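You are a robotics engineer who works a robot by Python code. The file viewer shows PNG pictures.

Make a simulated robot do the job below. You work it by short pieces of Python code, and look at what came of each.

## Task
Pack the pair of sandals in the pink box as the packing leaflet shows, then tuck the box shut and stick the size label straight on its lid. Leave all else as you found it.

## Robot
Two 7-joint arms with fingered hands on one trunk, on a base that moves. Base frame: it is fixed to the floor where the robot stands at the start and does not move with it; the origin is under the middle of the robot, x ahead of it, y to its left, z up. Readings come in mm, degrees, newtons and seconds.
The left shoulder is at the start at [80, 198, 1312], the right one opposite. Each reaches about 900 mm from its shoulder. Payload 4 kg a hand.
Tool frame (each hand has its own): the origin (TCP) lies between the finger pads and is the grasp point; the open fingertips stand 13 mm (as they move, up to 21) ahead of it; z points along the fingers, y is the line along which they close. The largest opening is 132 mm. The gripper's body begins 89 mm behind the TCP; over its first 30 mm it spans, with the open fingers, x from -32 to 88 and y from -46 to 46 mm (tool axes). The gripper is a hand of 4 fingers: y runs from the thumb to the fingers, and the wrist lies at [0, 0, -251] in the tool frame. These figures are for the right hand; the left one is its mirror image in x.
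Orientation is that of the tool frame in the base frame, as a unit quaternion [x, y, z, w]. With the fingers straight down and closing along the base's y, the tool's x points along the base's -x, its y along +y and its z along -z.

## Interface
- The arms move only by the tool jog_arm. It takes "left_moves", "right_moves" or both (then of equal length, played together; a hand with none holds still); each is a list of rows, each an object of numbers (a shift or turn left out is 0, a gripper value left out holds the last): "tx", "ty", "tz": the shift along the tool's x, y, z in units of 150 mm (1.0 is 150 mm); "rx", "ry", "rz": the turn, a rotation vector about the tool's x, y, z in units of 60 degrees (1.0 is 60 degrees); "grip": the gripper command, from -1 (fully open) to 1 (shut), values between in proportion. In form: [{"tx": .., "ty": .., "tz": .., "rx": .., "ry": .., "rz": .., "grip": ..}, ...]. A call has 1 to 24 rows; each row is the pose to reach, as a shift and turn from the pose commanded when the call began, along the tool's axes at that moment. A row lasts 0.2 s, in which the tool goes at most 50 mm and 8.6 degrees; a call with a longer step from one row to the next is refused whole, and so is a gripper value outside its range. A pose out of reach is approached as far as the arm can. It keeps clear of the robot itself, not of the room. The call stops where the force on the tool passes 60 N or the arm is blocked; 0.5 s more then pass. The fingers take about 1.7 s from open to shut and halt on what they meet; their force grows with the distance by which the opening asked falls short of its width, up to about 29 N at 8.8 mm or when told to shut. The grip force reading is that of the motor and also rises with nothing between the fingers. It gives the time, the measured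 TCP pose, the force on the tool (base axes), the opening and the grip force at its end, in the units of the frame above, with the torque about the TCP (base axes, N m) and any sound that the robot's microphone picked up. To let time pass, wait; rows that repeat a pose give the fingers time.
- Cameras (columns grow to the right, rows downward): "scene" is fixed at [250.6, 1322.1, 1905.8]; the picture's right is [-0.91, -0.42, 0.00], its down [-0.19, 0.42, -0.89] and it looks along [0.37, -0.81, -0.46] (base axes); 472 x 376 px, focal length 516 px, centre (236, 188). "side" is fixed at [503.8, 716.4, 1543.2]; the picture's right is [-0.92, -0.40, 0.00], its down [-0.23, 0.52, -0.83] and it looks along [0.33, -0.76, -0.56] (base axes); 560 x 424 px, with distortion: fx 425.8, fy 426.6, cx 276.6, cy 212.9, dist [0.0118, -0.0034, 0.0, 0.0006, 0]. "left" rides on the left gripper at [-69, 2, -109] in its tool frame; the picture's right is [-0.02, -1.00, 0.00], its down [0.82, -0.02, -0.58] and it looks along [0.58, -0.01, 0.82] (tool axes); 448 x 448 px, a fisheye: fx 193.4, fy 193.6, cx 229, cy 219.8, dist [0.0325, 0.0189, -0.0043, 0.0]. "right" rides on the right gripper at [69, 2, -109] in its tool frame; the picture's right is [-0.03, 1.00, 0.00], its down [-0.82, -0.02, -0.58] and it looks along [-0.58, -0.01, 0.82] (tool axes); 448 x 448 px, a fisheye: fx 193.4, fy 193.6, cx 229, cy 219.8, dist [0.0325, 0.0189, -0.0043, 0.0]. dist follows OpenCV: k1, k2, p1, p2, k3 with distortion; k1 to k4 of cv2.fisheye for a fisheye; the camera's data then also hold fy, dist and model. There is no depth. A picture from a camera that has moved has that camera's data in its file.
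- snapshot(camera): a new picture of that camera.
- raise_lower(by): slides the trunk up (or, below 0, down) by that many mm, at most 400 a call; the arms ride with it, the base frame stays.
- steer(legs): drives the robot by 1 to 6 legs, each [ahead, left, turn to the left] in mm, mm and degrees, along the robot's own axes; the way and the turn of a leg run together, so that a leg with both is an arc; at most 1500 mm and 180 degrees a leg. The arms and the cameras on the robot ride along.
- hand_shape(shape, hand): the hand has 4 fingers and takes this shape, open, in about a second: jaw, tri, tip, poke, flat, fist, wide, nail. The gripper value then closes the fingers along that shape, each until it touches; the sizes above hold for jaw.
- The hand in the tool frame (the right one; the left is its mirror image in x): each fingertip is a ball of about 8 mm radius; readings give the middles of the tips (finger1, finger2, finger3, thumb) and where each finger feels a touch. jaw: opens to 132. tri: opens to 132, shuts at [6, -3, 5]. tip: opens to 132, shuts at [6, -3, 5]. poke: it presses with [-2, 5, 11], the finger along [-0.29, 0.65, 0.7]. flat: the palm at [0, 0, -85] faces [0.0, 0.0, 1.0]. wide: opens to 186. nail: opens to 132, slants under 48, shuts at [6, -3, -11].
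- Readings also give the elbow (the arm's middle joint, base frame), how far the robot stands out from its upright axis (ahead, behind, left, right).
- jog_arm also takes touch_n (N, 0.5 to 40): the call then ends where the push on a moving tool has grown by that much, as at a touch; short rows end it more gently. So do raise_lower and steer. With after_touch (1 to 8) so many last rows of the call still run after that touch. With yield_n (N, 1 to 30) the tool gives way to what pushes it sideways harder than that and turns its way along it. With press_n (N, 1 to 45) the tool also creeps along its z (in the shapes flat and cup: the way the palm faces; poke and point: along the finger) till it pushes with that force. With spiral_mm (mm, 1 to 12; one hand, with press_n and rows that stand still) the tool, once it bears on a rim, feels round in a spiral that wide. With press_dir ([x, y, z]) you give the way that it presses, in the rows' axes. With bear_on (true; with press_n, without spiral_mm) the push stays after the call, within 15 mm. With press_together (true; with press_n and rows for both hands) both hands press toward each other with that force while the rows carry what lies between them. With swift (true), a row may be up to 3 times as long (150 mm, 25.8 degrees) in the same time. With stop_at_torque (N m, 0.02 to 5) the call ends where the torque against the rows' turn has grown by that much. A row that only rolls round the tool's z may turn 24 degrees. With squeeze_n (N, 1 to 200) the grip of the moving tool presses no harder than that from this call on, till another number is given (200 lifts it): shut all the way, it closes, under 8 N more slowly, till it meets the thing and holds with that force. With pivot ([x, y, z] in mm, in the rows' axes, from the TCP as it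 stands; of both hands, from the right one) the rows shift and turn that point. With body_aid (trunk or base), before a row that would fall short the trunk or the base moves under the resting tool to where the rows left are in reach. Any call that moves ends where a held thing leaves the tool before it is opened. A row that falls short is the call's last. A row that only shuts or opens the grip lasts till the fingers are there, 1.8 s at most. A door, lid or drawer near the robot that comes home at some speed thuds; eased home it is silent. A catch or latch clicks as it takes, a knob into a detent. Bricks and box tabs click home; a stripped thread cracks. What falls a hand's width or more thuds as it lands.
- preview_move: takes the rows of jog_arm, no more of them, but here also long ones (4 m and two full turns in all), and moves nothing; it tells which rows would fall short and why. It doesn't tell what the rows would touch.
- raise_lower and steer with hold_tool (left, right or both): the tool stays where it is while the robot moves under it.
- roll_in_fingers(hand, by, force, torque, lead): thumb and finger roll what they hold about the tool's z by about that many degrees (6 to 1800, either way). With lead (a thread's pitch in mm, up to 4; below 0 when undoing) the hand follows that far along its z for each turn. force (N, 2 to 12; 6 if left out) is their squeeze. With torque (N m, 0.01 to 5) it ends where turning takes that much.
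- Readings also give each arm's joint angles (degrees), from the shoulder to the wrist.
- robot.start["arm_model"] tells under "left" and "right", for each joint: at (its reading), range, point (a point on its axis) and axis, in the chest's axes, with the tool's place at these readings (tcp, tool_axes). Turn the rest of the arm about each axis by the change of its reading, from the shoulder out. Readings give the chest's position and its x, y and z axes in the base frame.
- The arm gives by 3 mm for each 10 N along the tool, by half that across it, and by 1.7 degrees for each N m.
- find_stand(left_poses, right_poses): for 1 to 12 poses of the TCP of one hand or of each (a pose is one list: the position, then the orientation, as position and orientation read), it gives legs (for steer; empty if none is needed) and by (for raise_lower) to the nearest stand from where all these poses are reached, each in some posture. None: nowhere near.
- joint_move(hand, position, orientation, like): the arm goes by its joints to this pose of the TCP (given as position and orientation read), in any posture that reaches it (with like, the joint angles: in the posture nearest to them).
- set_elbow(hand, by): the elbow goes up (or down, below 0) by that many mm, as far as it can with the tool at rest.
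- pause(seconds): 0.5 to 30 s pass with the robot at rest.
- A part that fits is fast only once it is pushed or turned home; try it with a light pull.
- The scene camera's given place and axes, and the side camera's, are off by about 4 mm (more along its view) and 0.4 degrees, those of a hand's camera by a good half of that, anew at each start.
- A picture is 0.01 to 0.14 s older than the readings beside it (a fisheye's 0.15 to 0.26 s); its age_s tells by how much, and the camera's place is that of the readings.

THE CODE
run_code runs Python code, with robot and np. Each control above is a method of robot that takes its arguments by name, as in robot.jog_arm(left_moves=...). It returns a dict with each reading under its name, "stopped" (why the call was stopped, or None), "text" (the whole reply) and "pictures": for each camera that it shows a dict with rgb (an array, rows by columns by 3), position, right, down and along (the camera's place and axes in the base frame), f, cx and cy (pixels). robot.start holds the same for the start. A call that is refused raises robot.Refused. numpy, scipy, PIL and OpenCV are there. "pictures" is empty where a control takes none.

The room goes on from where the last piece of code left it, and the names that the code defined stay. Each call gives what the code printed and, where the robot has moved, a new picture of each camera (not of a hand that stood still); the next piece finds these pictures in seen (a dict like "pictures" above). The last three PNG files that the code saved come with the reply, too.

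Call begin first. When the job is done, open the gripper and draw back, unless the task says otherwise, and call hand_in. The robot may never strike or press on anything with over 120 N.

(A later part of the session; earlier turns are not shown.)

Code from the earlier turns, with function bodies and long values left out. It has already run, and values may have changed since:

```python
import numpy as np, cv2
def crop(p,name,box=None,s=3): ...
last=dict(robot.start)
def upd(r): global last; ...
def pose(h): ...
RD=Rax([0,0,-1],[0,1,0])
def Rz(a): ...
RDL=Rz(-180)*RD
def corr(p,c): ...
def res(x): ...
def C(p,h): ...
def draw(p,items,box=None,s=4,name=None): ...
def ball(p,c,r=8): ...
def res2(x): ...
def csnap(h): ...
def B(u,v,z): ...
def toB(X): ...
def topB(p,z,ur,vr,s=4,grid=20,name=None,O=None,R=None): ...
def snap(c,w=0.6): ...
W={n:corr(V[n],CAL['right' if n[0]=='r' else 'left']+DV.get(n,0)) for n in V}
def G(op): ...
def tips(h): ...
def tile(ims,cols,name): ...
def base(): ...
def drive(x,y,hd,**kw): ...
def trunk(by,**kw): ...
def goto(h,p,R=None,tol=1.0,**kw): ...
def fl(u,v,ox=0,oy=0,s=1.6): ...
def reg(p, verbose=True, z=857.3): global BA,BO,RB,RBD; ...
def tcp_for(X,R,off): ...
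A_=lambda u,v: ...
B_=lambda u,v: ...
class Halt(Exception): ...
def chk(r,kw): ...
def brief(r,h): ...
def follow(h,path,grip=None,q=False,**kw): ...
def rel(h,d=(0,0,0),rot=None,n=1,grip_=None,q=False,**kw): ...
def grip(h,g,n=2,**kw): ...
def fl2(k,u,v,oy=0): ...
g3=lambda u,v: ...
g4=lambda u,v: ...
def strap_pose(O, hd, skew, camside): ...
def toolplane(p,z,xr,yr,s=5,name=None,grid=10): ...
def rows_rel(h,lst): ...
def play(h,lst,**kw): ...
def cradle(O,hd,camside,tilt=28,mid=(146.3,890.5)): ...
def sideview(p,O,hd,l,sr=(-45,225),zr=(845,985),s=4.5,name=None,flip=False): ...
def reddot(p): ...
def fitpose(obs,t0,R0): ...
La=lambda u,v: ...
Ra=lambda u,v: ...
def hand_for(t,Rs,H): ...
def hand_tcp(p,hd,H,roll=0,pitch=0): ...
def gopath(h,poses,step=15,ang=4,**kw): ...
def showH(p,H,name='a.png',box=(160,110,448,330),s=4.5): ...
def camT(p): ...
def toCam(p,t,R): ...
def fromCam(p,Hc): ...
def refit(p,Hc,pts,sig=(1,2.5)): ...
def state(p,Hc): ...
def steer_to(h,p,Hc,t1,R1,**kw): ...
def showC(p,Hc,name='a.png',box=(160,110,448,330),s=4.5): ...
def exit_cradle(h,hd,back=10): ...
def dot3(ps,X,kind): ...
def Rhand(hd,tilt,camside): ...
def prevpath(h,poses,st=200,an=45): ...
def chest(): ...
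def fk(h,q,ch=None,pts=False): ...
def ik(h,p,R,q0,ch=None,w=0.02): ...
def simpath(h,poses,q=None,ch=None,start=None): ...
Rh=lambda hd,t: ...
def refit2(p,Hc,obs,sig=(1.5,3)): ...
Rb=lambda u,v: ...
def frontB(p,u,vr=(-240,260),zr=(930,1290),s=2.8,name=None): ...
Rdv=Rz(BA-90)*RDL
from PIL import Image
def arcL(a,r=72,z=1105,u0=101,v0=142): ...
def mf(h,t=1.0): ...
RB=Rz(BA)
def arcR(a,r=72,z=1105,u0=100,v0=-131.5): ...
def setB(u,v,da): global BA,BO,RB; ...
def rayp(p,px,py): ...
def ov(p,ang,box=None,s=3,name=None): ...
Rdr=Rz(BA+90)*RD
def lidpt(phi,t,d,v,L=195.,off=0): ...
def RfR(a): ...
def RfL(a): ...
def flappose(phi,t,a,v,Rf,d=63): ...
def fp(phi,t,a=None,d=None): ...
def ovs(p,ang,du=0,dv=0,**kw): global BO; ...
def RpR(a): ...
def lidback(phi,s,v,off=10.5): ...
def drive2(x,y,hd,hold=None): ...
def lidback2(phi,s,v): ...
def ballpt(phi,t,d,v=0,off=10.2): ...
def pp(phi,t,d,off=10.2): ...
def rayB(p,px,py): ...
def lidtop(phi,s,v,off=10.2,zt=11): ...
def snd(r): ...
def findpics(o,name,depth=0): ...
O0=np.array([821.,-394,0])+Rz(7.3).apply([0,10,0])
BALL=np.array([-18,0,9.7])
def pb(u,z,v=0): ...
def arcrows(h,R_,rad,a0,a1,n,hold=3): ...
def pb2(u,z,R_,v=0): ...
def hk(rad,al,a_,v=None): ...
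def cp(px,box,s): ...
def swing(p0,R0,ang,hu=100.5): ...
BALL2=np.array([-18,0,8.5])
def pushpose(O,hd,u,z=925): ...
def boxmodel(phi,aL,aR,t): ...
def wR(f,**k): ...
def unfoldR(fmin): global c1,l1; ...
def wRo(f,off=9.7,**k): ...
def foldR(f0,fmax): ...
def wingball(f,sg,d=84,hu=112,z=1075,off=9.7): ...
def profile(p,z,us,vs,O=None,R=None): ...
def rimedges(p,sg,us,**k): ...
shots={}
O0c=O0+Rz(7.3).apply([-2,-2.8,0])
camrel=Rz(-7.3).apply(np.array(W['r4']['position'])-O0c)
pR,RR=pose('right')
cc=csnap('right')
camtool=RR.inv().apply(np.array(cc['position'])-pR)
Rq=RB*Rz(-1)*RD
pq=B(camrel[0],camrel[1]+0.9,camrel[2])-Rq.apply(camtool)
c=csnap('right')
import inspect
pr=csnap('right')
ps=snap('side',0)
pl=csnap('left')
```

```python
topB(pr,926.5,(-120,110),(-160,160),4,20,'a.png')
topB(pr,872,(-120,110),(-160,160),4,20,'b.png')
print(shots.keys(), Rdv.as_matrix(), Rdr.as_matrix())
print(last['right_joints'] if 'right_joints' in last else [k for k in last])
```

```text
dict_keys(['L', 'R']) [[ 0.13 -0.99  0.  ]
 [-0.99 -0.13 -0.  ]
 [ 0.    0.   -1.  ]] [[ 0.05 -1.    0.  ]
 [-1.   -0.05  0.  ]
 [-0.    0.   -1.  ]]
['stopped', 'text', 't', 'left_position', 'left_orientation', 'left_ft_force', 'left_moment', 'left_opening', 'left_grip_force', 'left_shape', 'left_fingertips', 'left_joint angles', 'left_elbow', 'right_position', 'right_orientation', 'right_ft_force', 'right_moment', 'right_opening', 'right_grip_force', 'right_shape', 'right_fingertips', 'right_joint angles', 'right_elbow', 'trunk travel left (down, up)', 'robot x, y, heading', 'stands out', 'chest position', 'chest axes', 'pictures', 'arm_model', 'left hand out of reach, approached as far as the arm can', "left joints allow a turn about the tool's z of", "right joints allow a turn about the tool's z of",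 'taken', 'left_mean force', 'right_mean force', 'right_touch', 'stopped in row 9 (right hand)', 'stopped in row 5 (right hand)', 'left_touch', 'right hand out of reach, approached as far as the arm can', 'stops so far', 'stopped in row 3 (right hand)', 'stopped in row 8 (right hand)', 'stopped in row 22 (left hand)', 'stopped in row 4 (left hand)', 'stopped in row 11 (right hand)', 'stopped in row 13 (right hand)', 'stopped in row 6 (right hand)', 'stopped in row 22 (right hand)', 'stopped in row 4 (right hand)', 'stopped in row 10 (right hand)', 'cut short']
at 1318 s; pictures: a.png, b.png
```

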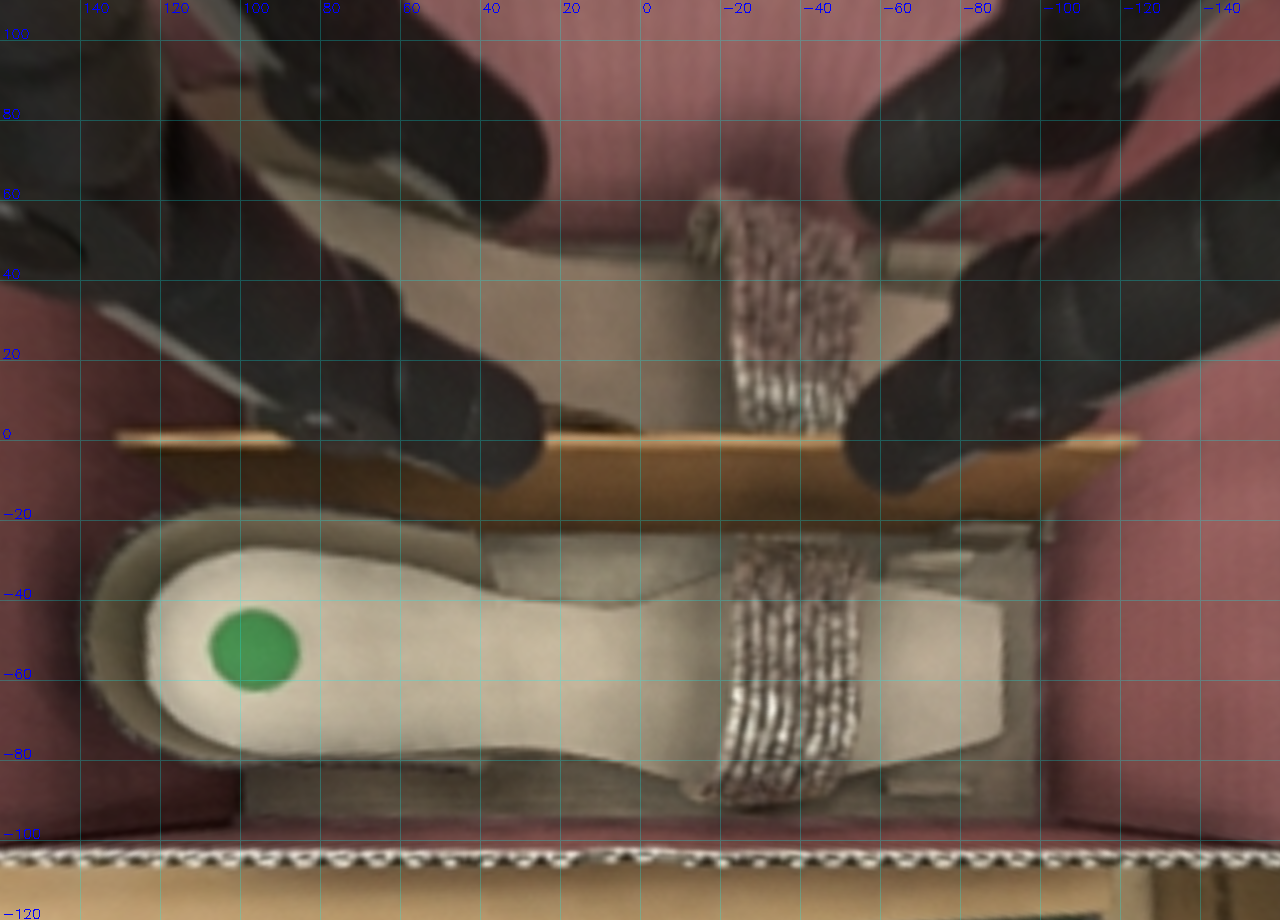

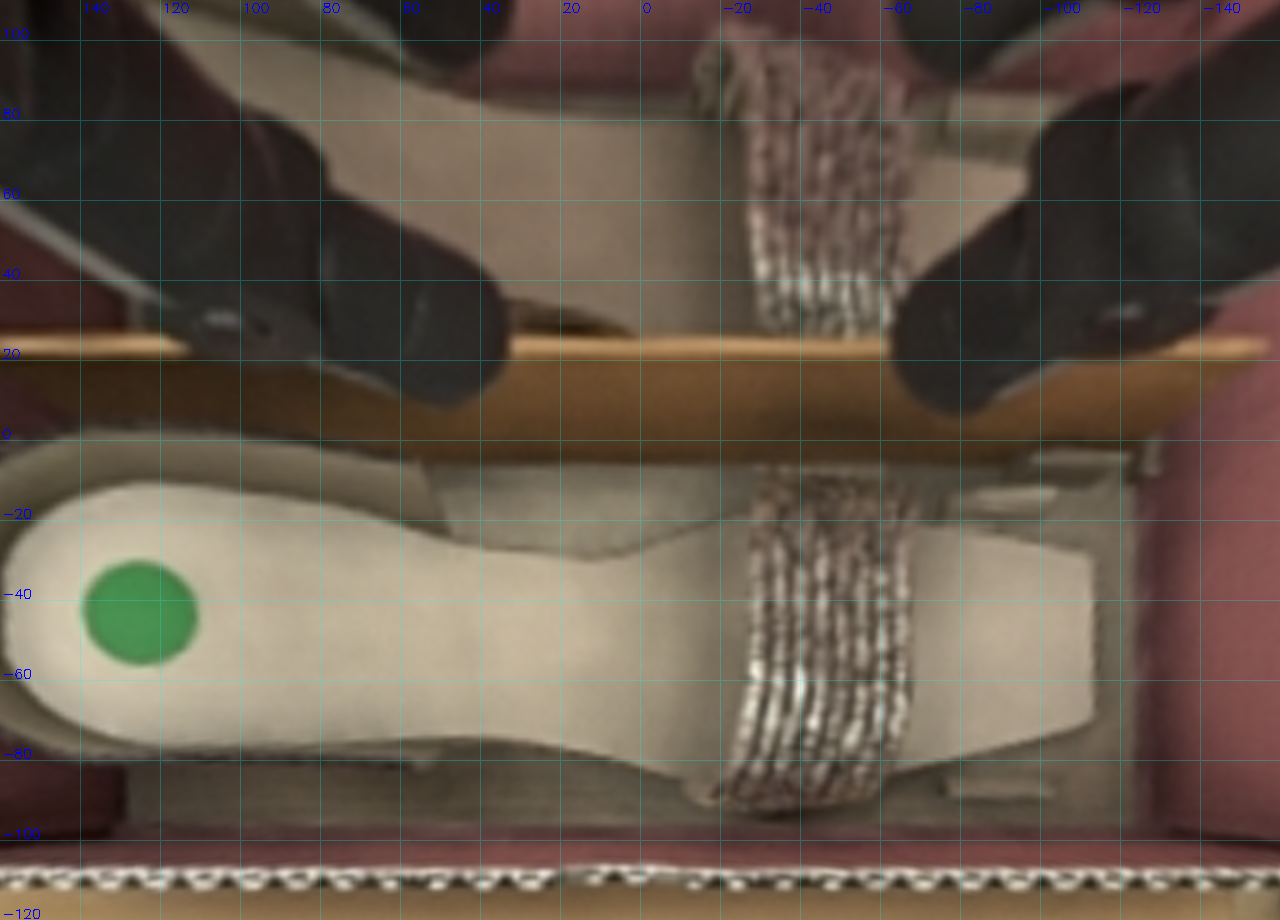

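```python
RN=RfR(10)
print(prevpath('right',[(B(-19,0,1021),RN)]))
```

```text
[3] every row is in reach
None
at 1318 s; pictures: scene, side
```

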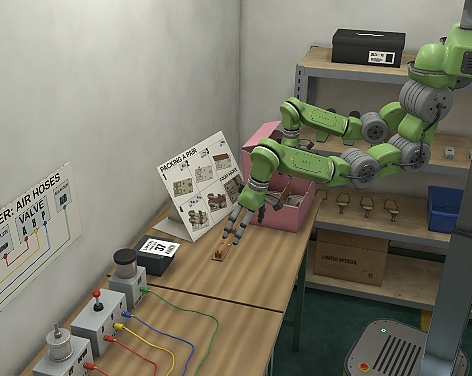

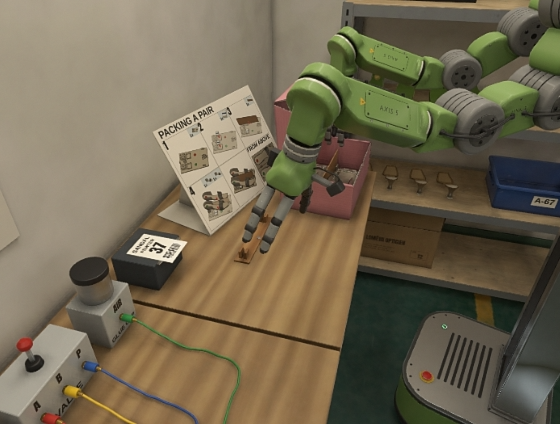

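```python
gopath('right',[(B(-25,-5,1021),RpR(10)),(B(-22,0,1021),RN)],step=20,ang=6,grip=G(22))
gopath('right',[(B(-10,8,985),RN)],step=12)
p1=csnap('right'); crop(p1,'a.png',None,2.4)
topB(p1,926.5,(-120,110),(-160,160),4,20,'b.png')
crop(snap('side',0),'c.png',(240,60,420,240),5)
```

```text
right p [ 799.5 -393.  1022.6] z [ 0.17  0.01 -0.99] y [-0.98 -0.07 -0.17] F [ 0.2 -0.5 -0.1] M [-0.01 -0.06  0.03] open 21.7 gf 0.1 
right p [ 808.6 -388.5  983.2] z [ 0.17  0.01 -0.98] y [-0.98 -0.07 -0.17] F [-0.3  0.1 -0.2] M [ 0.01 -0.01 -0.01] open 21.7 gf 0.1
at 1325 s; pictures: scene, right, side, a.png, b.png, c.png
```

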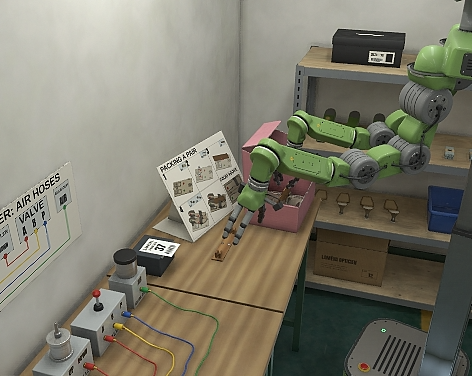

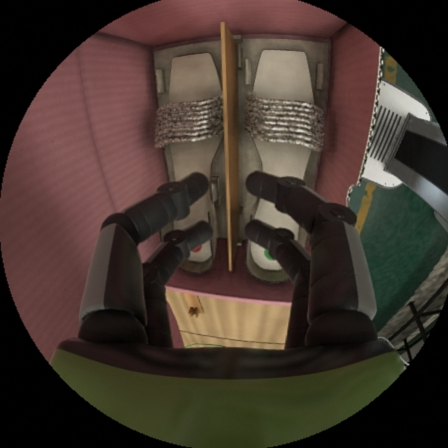

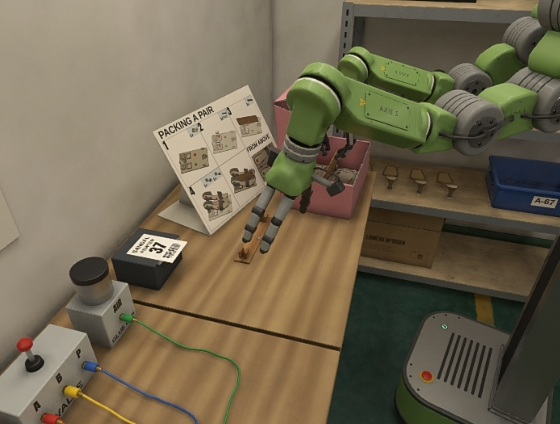

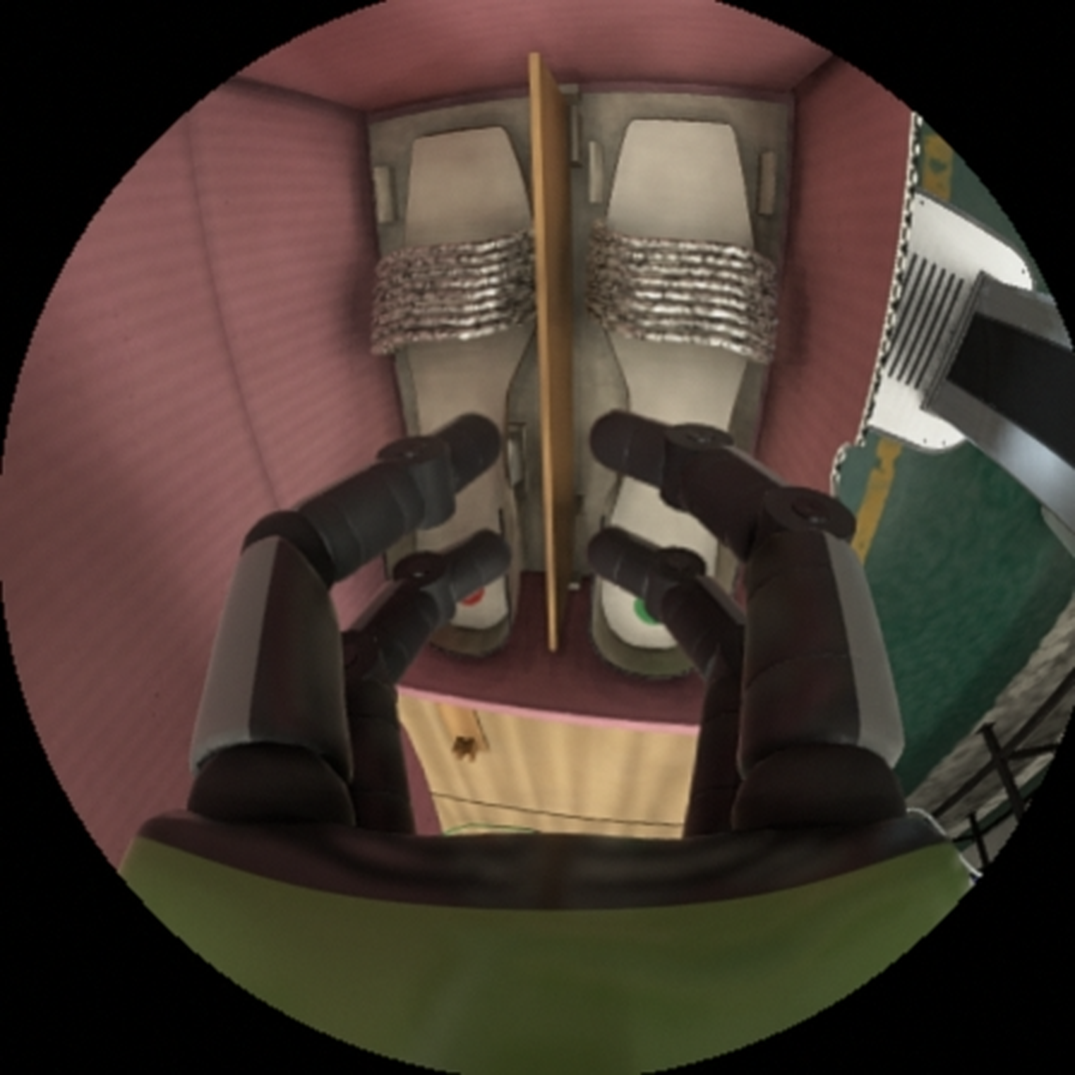

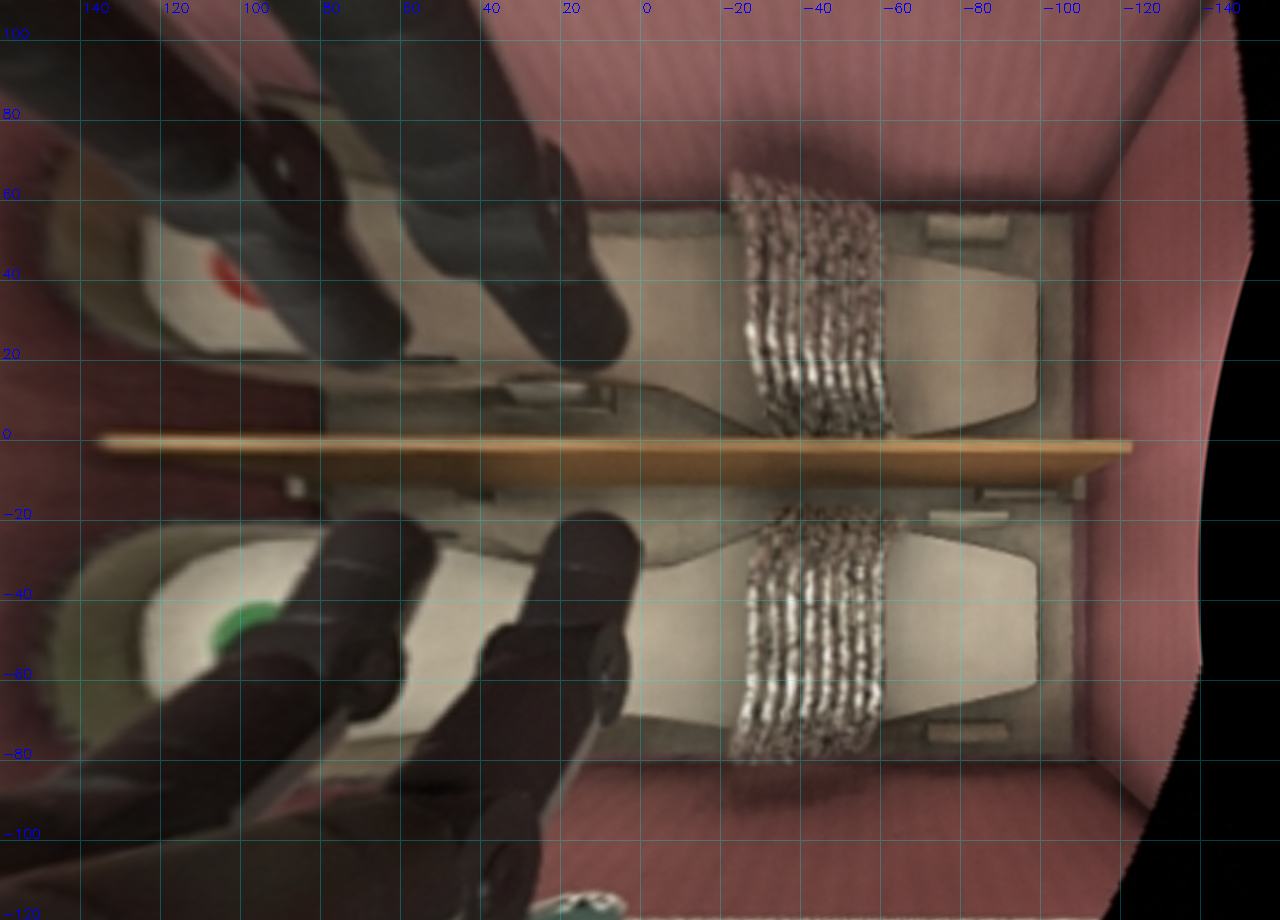

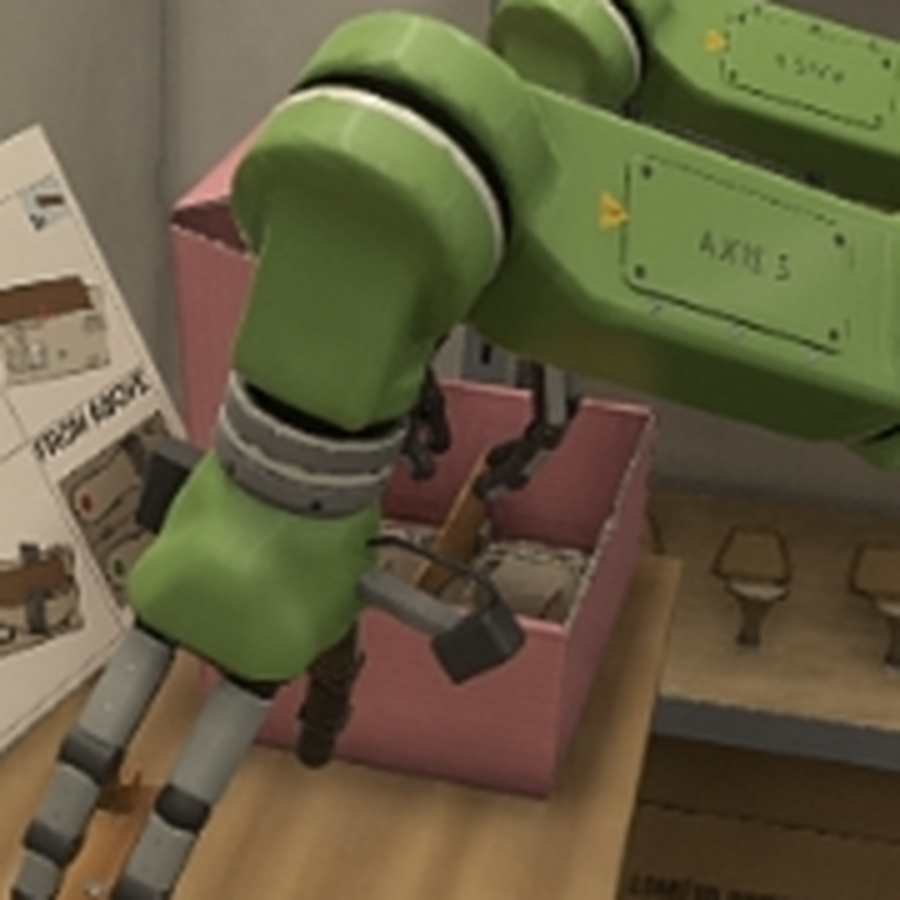

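```python
RN=RfR(8)
gopath('right',[(B(-1.3,5,950),RN)],step=10)
gopath('right',[(B(-1.3,5,926),RN)],step=4,touch_n=2.0)
mf('right')
p2=csnap('right'); crop(p2,'a.png',None,2.4)
topB(p2,926.5,(-120,110),(-160,160),4,20,'b.png')
topB(p2,856,(-100,100),(-150,-70),7,10,'c.png')
print(toB(pose('right')[0]), [toB(t).round(1) for t in last['right_fingertips']] if not isinstance(last['right_fingertips'],dict) else {k:toB(t).round(1) for k,t in last['right_fingertips'].items()})
```

```text
right p [ 819.9 -387.3  951. ] z [ 0.14  0.   -0.99] y [-0.99 -0.06 -0.14] F [0.5 0.4 0.9] M [-0.02  0.01 -0.01] open 21.7 gf 0.1 
right p [ 818.8 -388.8  925.8] z [ 0.14  0.   -0.99] y [-0.99 -0.07 -0.14] F [-0.5  0.4  0.8] M [ 0.02  0.02 -0.01] open 21.7 gf 0.1 
  mean [-0.17, -0.13, 0.01] M [-0.02, 0.01, 0.03] op 21.7 touch None
[ -1.81   4.63 925.7 ] [array([-771.8,  466.6,    4.8]), array([-807.5,  470.4,    4.9]), array([-809.8,  431.5,    4.9]), array([-774.4,  429.2,    5.2])]
at 1330 s; pictures: scene, right, side, a.png, b.png, c.png
```

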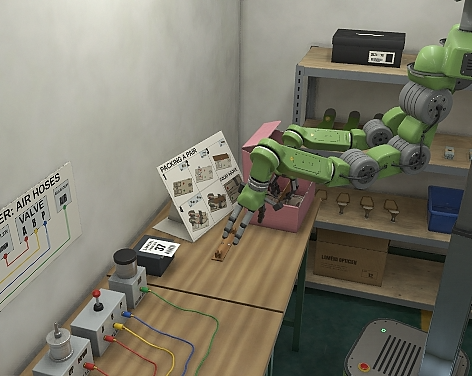

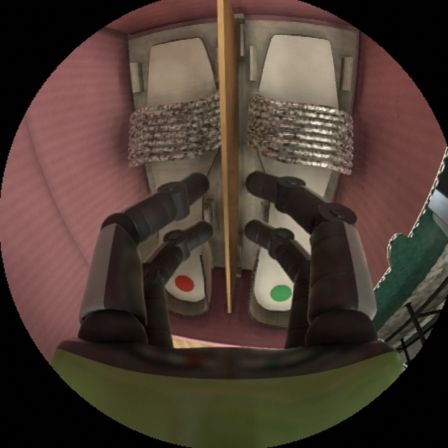

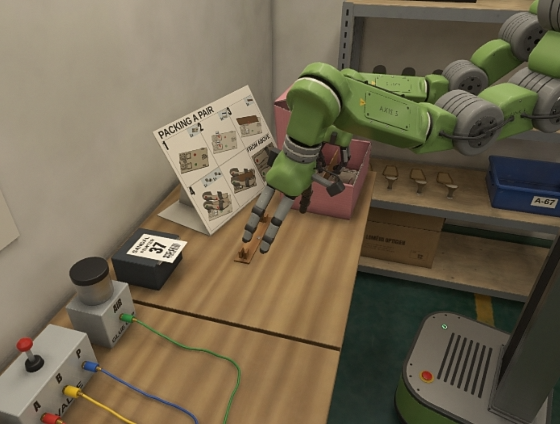

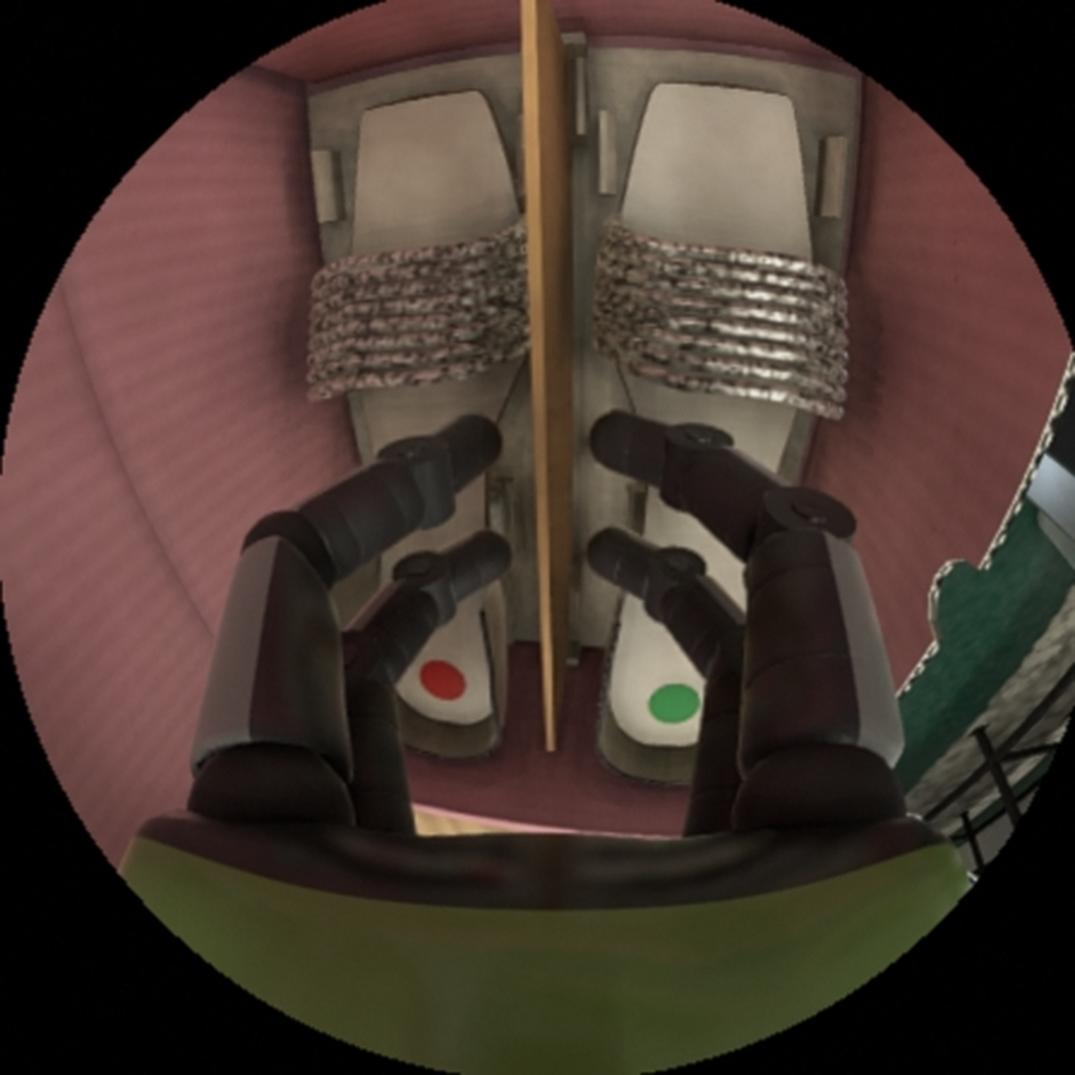

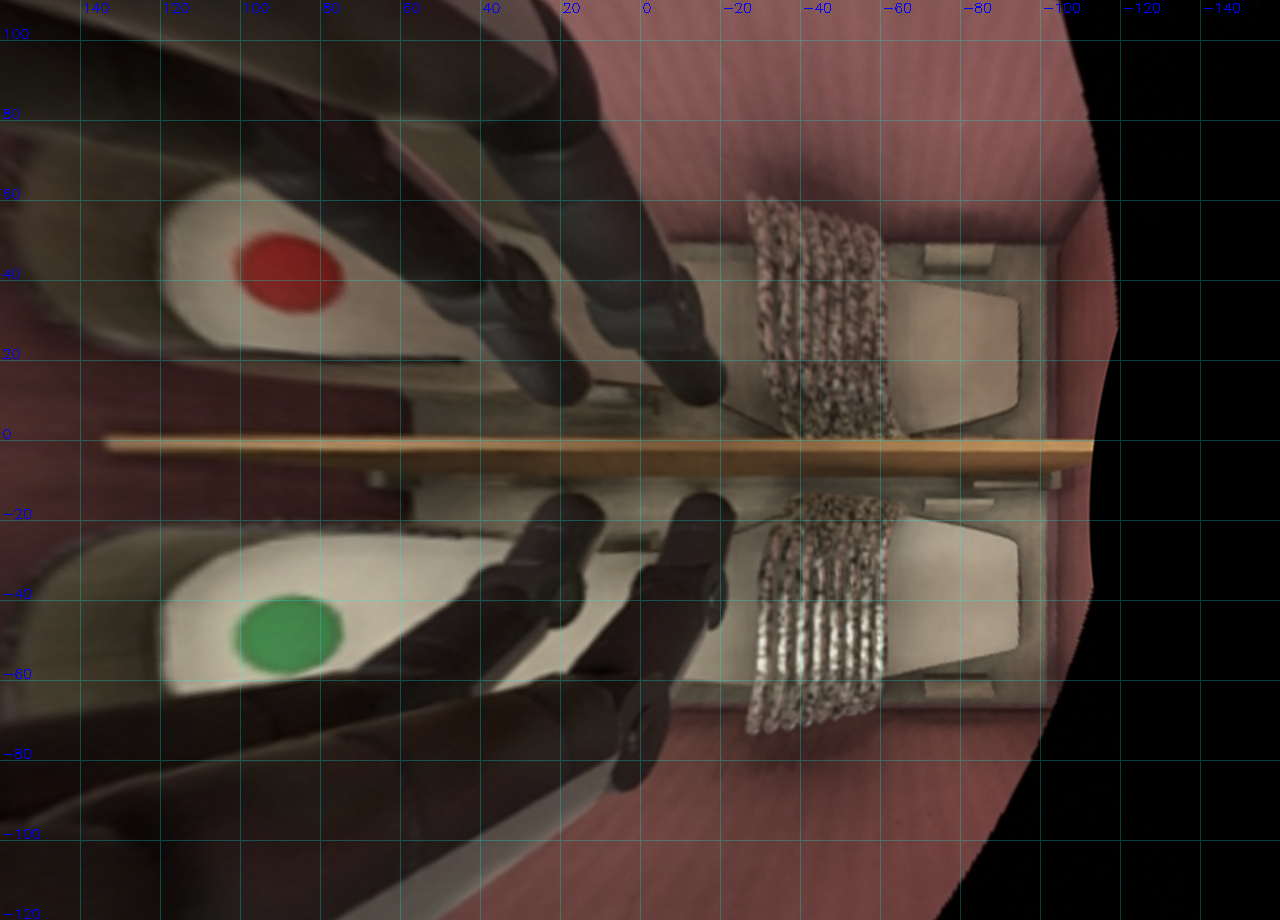

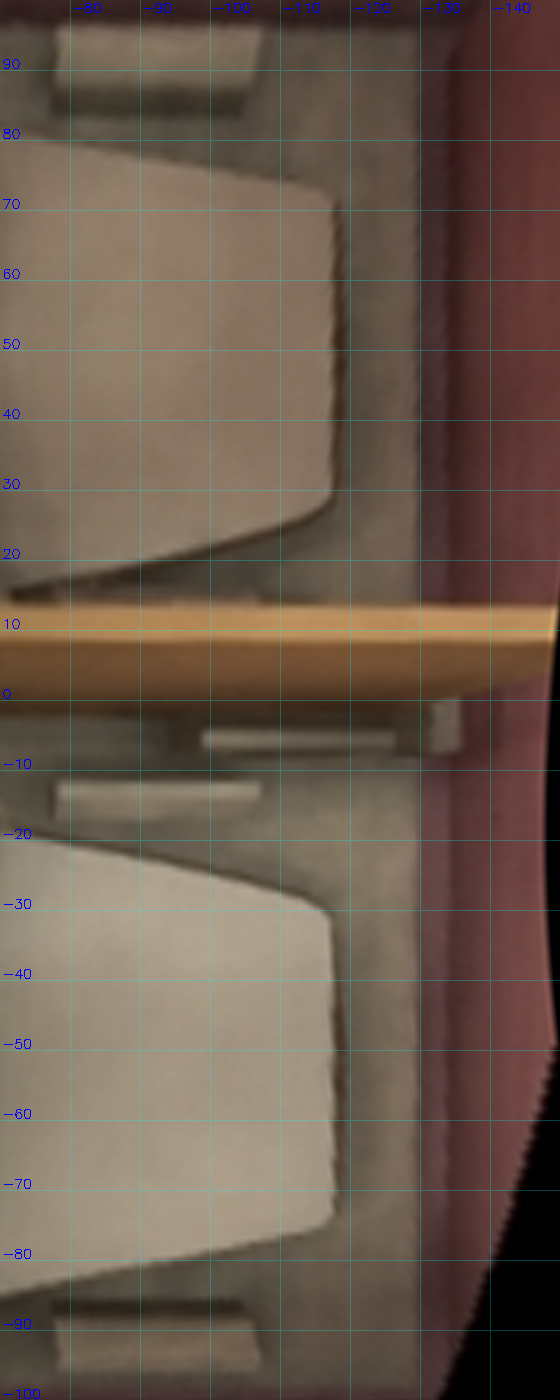

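```python
from scipy.ndimage import gaussian_filter1d
def vprof(p,z,ur,vr,s=10):
    im=topB(p,z,ur,vr,s,0).astype(float)
    pr_=im.mean(0); vs=vr[1]-(np.arange(pr_.shape[0])+.5)/s
    return vs,pr_
def edges(p,z,ur,vr,ch=None,thr=0.6):
    vs,pr_=vprof(p,z,ur,vr)
    g=pr_.mean(1) if ch is None else pr_@np.array(ch,float)
    d=gaussian_filter1d(g,3,order=1)*10
    return [(round(vs[i],1),round(d[i],1)) for i in range(1,len(d)-1) if abs(d[i])>thr and abs(d[i])>=abs(d[i-1]) and abs(d[i])>abs(d[i+1])]
def meas(p):
    print(' TCP',toB(p['pose'][0]).round(1))
    print('  green-ch front',edges(p,856,(-70,-35),(-142,-110),(0,1,0),1.5))
    print('  red-ch front',edges(p,856,(-70,-35),(-142,-125),(1,0,0),1.0))
    print('  red-ch rear',edges(p,856,(30,70),(-142,-125),(1,0,0),1.0))
    print('  guide',edges(p,856,(-13.5,-12),(-115,-70),(0,1,0),4))
meas(p2)
rel('right',RB.apply([1.0,0,0]),n=2)
grip('right',G(8),2,squeeze_n=5)
grip('right',G(1.0),4,squeeze_n=5)
mf('right')
p3=csnap('right'); meas(p3)
topB(p3,856,(-100,100),(-150,-70),7,10,'c.png'); crop(p3,'a.png',None,2.4)
```

```text
TCP [ -1.8   4.6 925.7]
  green-ch front [(np.float64(-117.6), np.float64(-63.3)), (np.float64(-119.2), np.float64(18.1)), (np.float64(-123.4), np.float64(4.8)), (np.float64(-125.6), np.float64(4.0)), (np.float64(-129.6), np.float64(-31.1)), (np.float64(-131.6), np.float64(4.1)), (np.float64(-133.8), np.float64(-15.7)), (np.float64(-135.8), np.float64(5.0)), (np.float64(-137.6), np.float64(4.0)), (np.float64(-141.4), np.float64(3.3))]
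  red-ch front [(np.float64(-125.6), np.float64(4.4)), (np.float64(-129.6), np.float64(-27.0)), (np.float64(-131.4), np.float64(6.3)), (np.float64(-133.8), np.float64(-16.1)), (np.float64(-135.8), np.float64(6.9)), (np.float64(-137.4), np.float64(6.0)), (np.float64(-141.4), np.float64(4.3))]
  red-ch rear [(np.float64(-125.8), np.float64(3.3)), (np.float64(-129.6), np.float64(-24.1)), (np.float64(-131.6), np.float64(3.7)), (np.float64(-133.6), np.float64(-11.3)), (np.float64(-136.0), np.float64(9.1)), (np.float64(-141.4), np.float64(3.0))]
  guide [(np.float64(-76.6), np.float64(-9.8)), (np.float64(-78.2), np.float64(43.9)), (np.float64(-101.0), np.float64(4.0)), (np.float64(-107.2), np.float64(-33.1)), (np.float64(-109.4), np.float64(5.7))]
right p [ 819.6 -387.6  925.4] z [ 0.14  0.01 -0.99] y [-0.99 -0.07 -0.14] F [-0.3 -0.9 -0.3] M [ 0.   -0.02  0.01] open 21.7 gf 0.1 
right p [ 819.5 -387.5  925.4] z [ 0.14  0.01 -0.99] y [-0.99 -0.07 -0.14] F [ 0.3 -0.2  0. ] M [-0.02  0.04  0.01] open 8.9 gf 0.1 
right p [ 819.5 -387.5  925.3] z [ 0.14  0.01 -0.99] y [-0.99 -0.07 -0.14] F [-0.7 -0.9 -0.5] M [-0.02  0.03 -0.01] open 2.0 gf 5.7 
    touch [[17.8, 2.2, 4.9], [-18.6, 2.2, 5.7], [-17.5, -1.6, 4.5], [17.5, -2.0, 4.6]]
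  mean [-0.39, -0.04, -0.01] M [0.05, 0.03, -0.02] op 2.0 touch [[18.4, 1.1, 4.4], [-18.0, 1.8, 5.6], [-17.8, -1.7, 4.3], [18.4, -1.4, 3.6]]
 TCP [ -0.7   5.8 925.4]
  green-ch front [(np.float64(-118.0), np.float64(-67.7)), (np.float64(-119.8), np.float64(19.5)), (np.float64(-123.6), np.float64(5.2)), (np.float64(-125.8), np.float64(3.8)), (np.float64(-130.0), np.float64(-33.3)), (np.float64(-132.0), np.float64(4.5)), (np.float64(-134.2), np.float64(-18.3)), (np.float64(-136.2), np.float64(5.3)), (np.float64(-138.0), np.float64(4.3)), (np.float64(-141.6), np.float64(2.4))]
  red-ch front [(np.float64(-125.8), np.float64(4.5)), (np.float64(-130.0), np.float64(-28.9)), (np.float64(-131.8), np.float64(6.9)), (np.float64(-134.2), np.float64(-18.8)), (np.float64(-136.2), np.float64(7.2)), (np.float64(-138.0), np.float64(6.6)), (np.float64(-141.4), np.float64(3.5))]
  red-ch rear [(np.float64(-126.2), np.float64(4.0)), (np.float64(-130.0), np.float64(-27.6)), (np.float64(-132.2), np.float64(3.9)), (np.float64(-134.2), np.float64(-11.5)), (np.float64(-136.6), np.float64(9.3)), (np.float64(-141.4), np.float64(2.3))]
  guide [(np.float64(-77.2), np.float64(-15.3)), (np.float64(-78.8), np.float64(58.2)), (np.float64(-81.6), np.float64(5.1)), (np.float64(-82.4), np.float64(5.0)), (np.float64(-97.2), np.float64(-4.1)), (np.float64(-107.4), np.float64(-23.8)), (np.float64(-109.4), np.float64(5.6)), (np.float64(-110.4), np.float64(4.7)), (np.float64(-111.0), np.float64(4.5))]
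at 1334 s; pictures: scene, right, side, c.png, a.png
```

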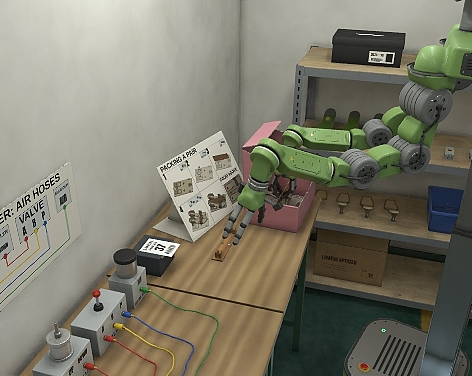

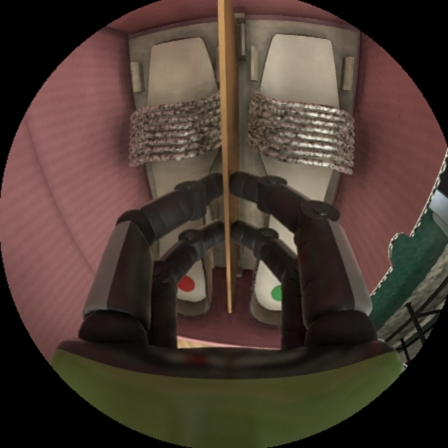

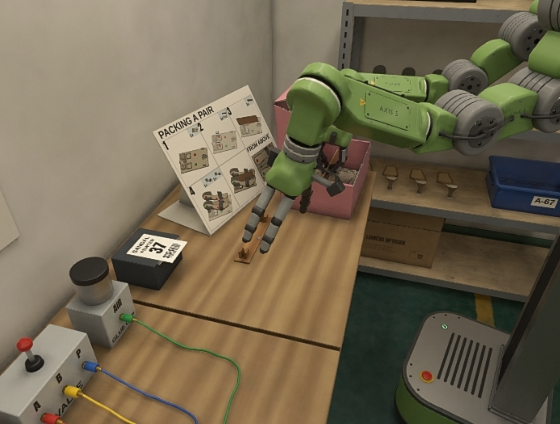

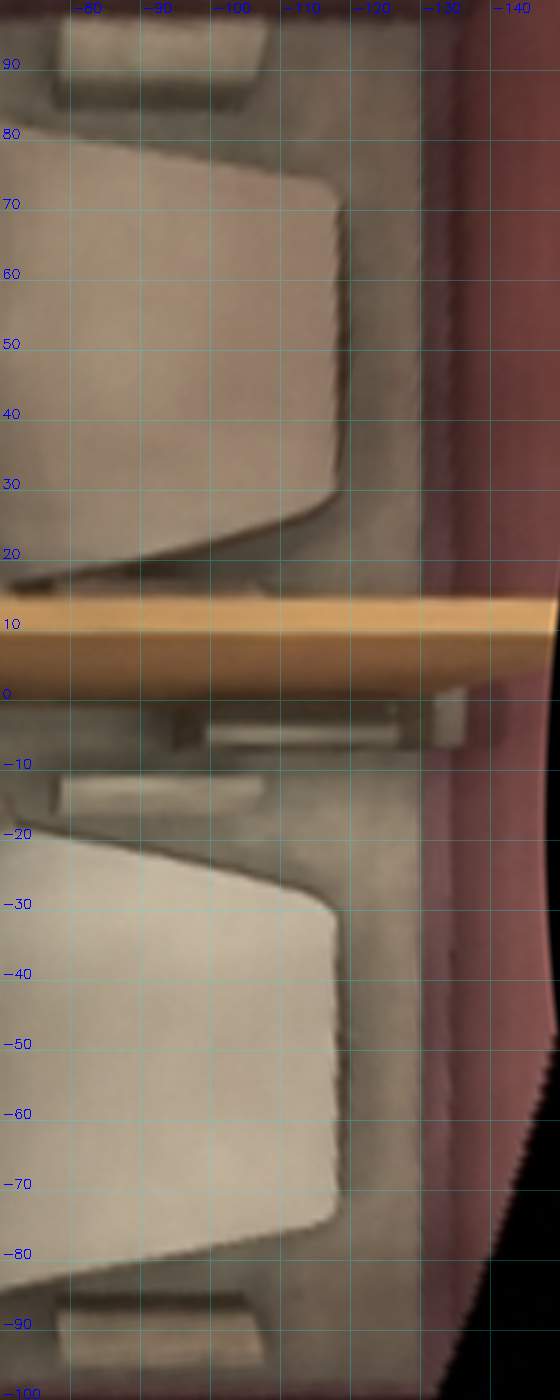

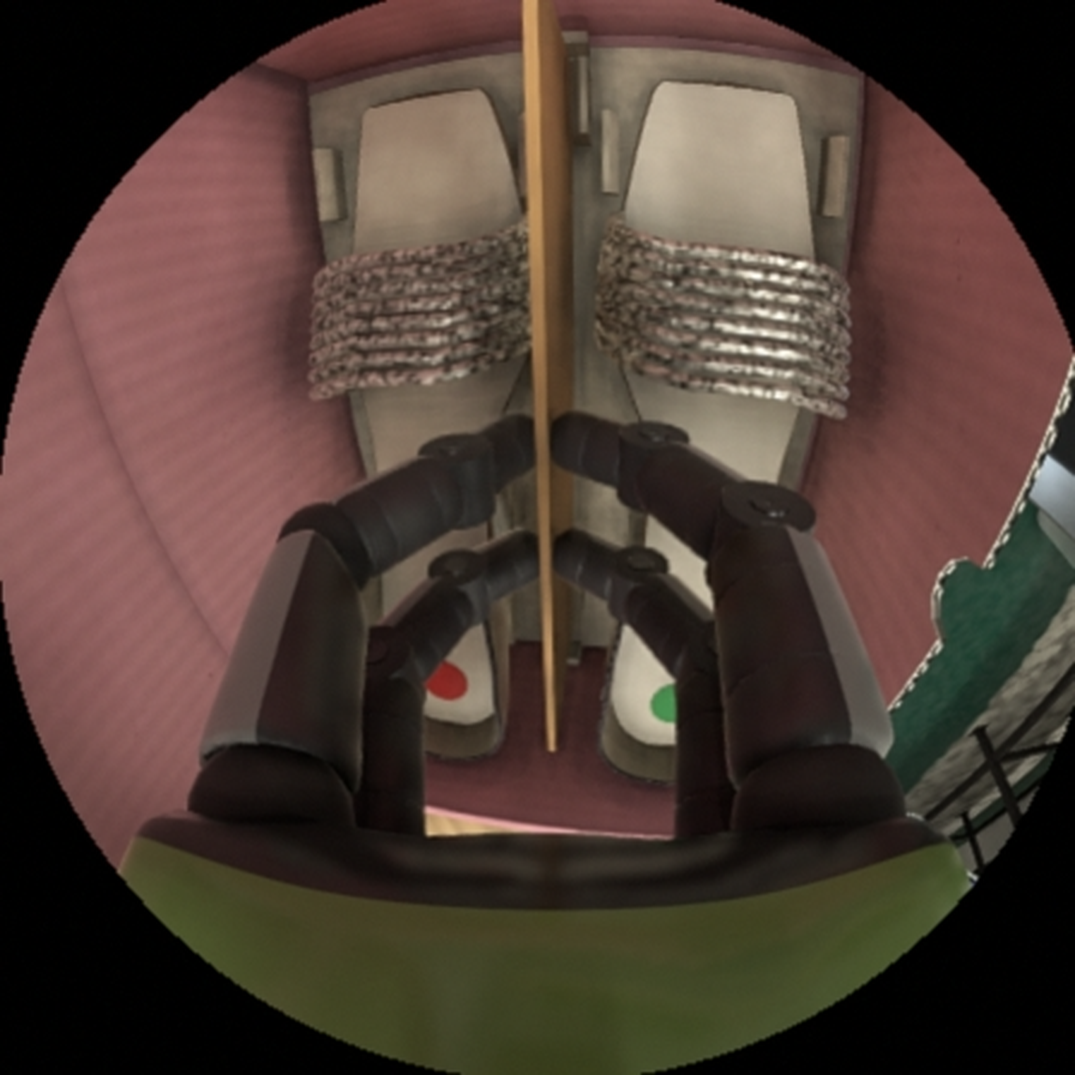

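```python
print(type(shots['L']), type(shots['R']))
def asl(x): return x if isinstance(x,(list,tuple)) else [x]
ims=[]
for k,vr in (('L',(110,160)),('R',(-160,-110))):
    for p in asl(shots[k]):
        print(k,toB(p['position']).round(1))
        ims.append(topB(p,872,(-90,30),vr,10,10))
tile(ims,len(ims),'a.png')
```

```text
<class 'dict'> <class 'dict'>
L [-112.6  136.2 1113.6]
R [-116.1 -138.6 1112.2]
at 1334 s; pictures: a.png
```

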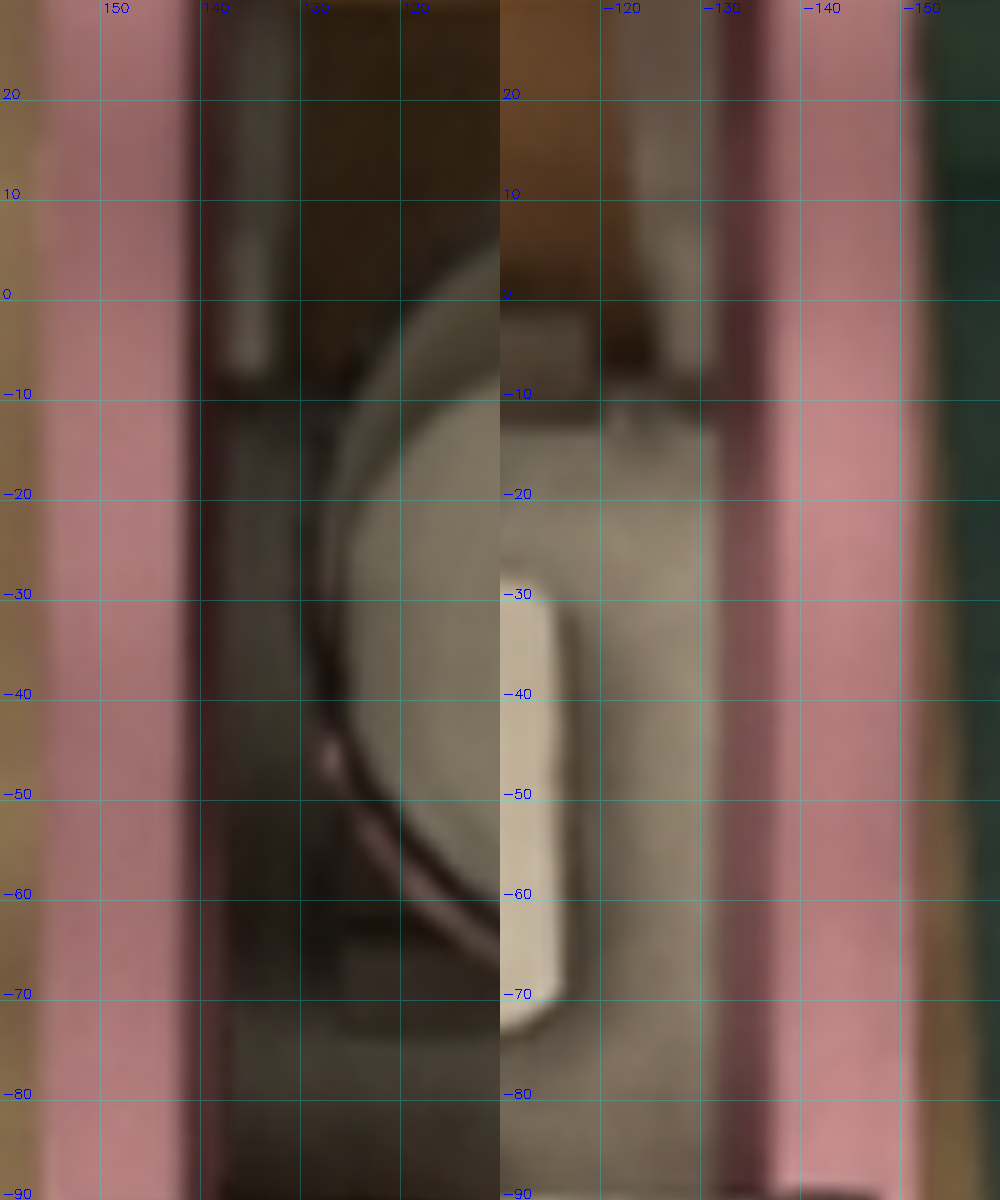

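```python
def subedge(p,z,ur,v0,w,ch,sign=-1):
    vs,pr_=vprof(p,z,ur,(v0-w-3,v0+w+3))
    d=gaussian_filter1d(pr_@np.array(ch,float),3,order=1)*sign
    m=np.abs(vs-v0)<=w
    i=np.argmax(np.where(m,d,-1e9)); return float(vs[i])
def gapR(p):
    out=[]
    for ur in ((-70,-35),(30,70)):
        vs,pr_=vprof(p,856,ur,(-142,-122))
        # insert edge: grey->pink (green/red ratio falls); floor edge: blue/red ratio falls
        gr=gaussian_filter1d(pr_[:,1],3,order=1); i=np.argmin(gr)
        br=gaussian_filter1d(pr_[:,2],2,order=1); m=(vs<vs[i]-1.6)&(vs>vs[i]-7); j=np.argmin(np.where(m,br,1e9))
        out.append((round(float(vs[i]),1),round(float(vs[j]),1),round(float(vs[i]-vs[j]),1)))
    g=subedge(p,856,(-13.5,-12),-78.8,4,(0,1,0),1)
    # box reference: rear-right wall corner & left rim
    return out,round(g,1)
print(gapR(p2),gapR(p3))
PP=[p3]
for k in range(3):
    upd(robot.jog_arm(right_moves=[{'tx':0.5/150},{'tx':1.0/150},{'tx':1.0/150}]))
    p=csnap('right'); PP.append(p)
    print(toB(p['pose'][0]).round(1),gapR(p),last['right_ft_force'])
tile([topB(p,856,(-80,0),(-145,-105),8,10) for p in PP],4,'a.png')
```

```text
([(-129.6, -133.8, 4.2), (-129.6, -133.7, 4.1)], -78.1) ([(-129.9, -134.2, 4.2), (-130.1, -134.2, 4.2)], -78.8)
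[ -0.6   4.3 925.2] ([(-129.2, -133.4, 4.2), (-129.1, -133.2, 4.2)], -77.8) [-0.7, -0.6, -0.3]
[ -1.2   1.7 925.6] ([(-131.1, -135.3, 4.3), (-131.2, -135.3, 4.2)], -79.6) [-0.6, -0.5, 0.5]
[ -0.5   1.5 925.7] ([(-128.7, -132.7, 4.0), (-128.7, -132.8, 4.1)], -77.1) [-0.1, 2.6, 1.0]
at 1338 s; pictures: scene, right, side, a.png
```

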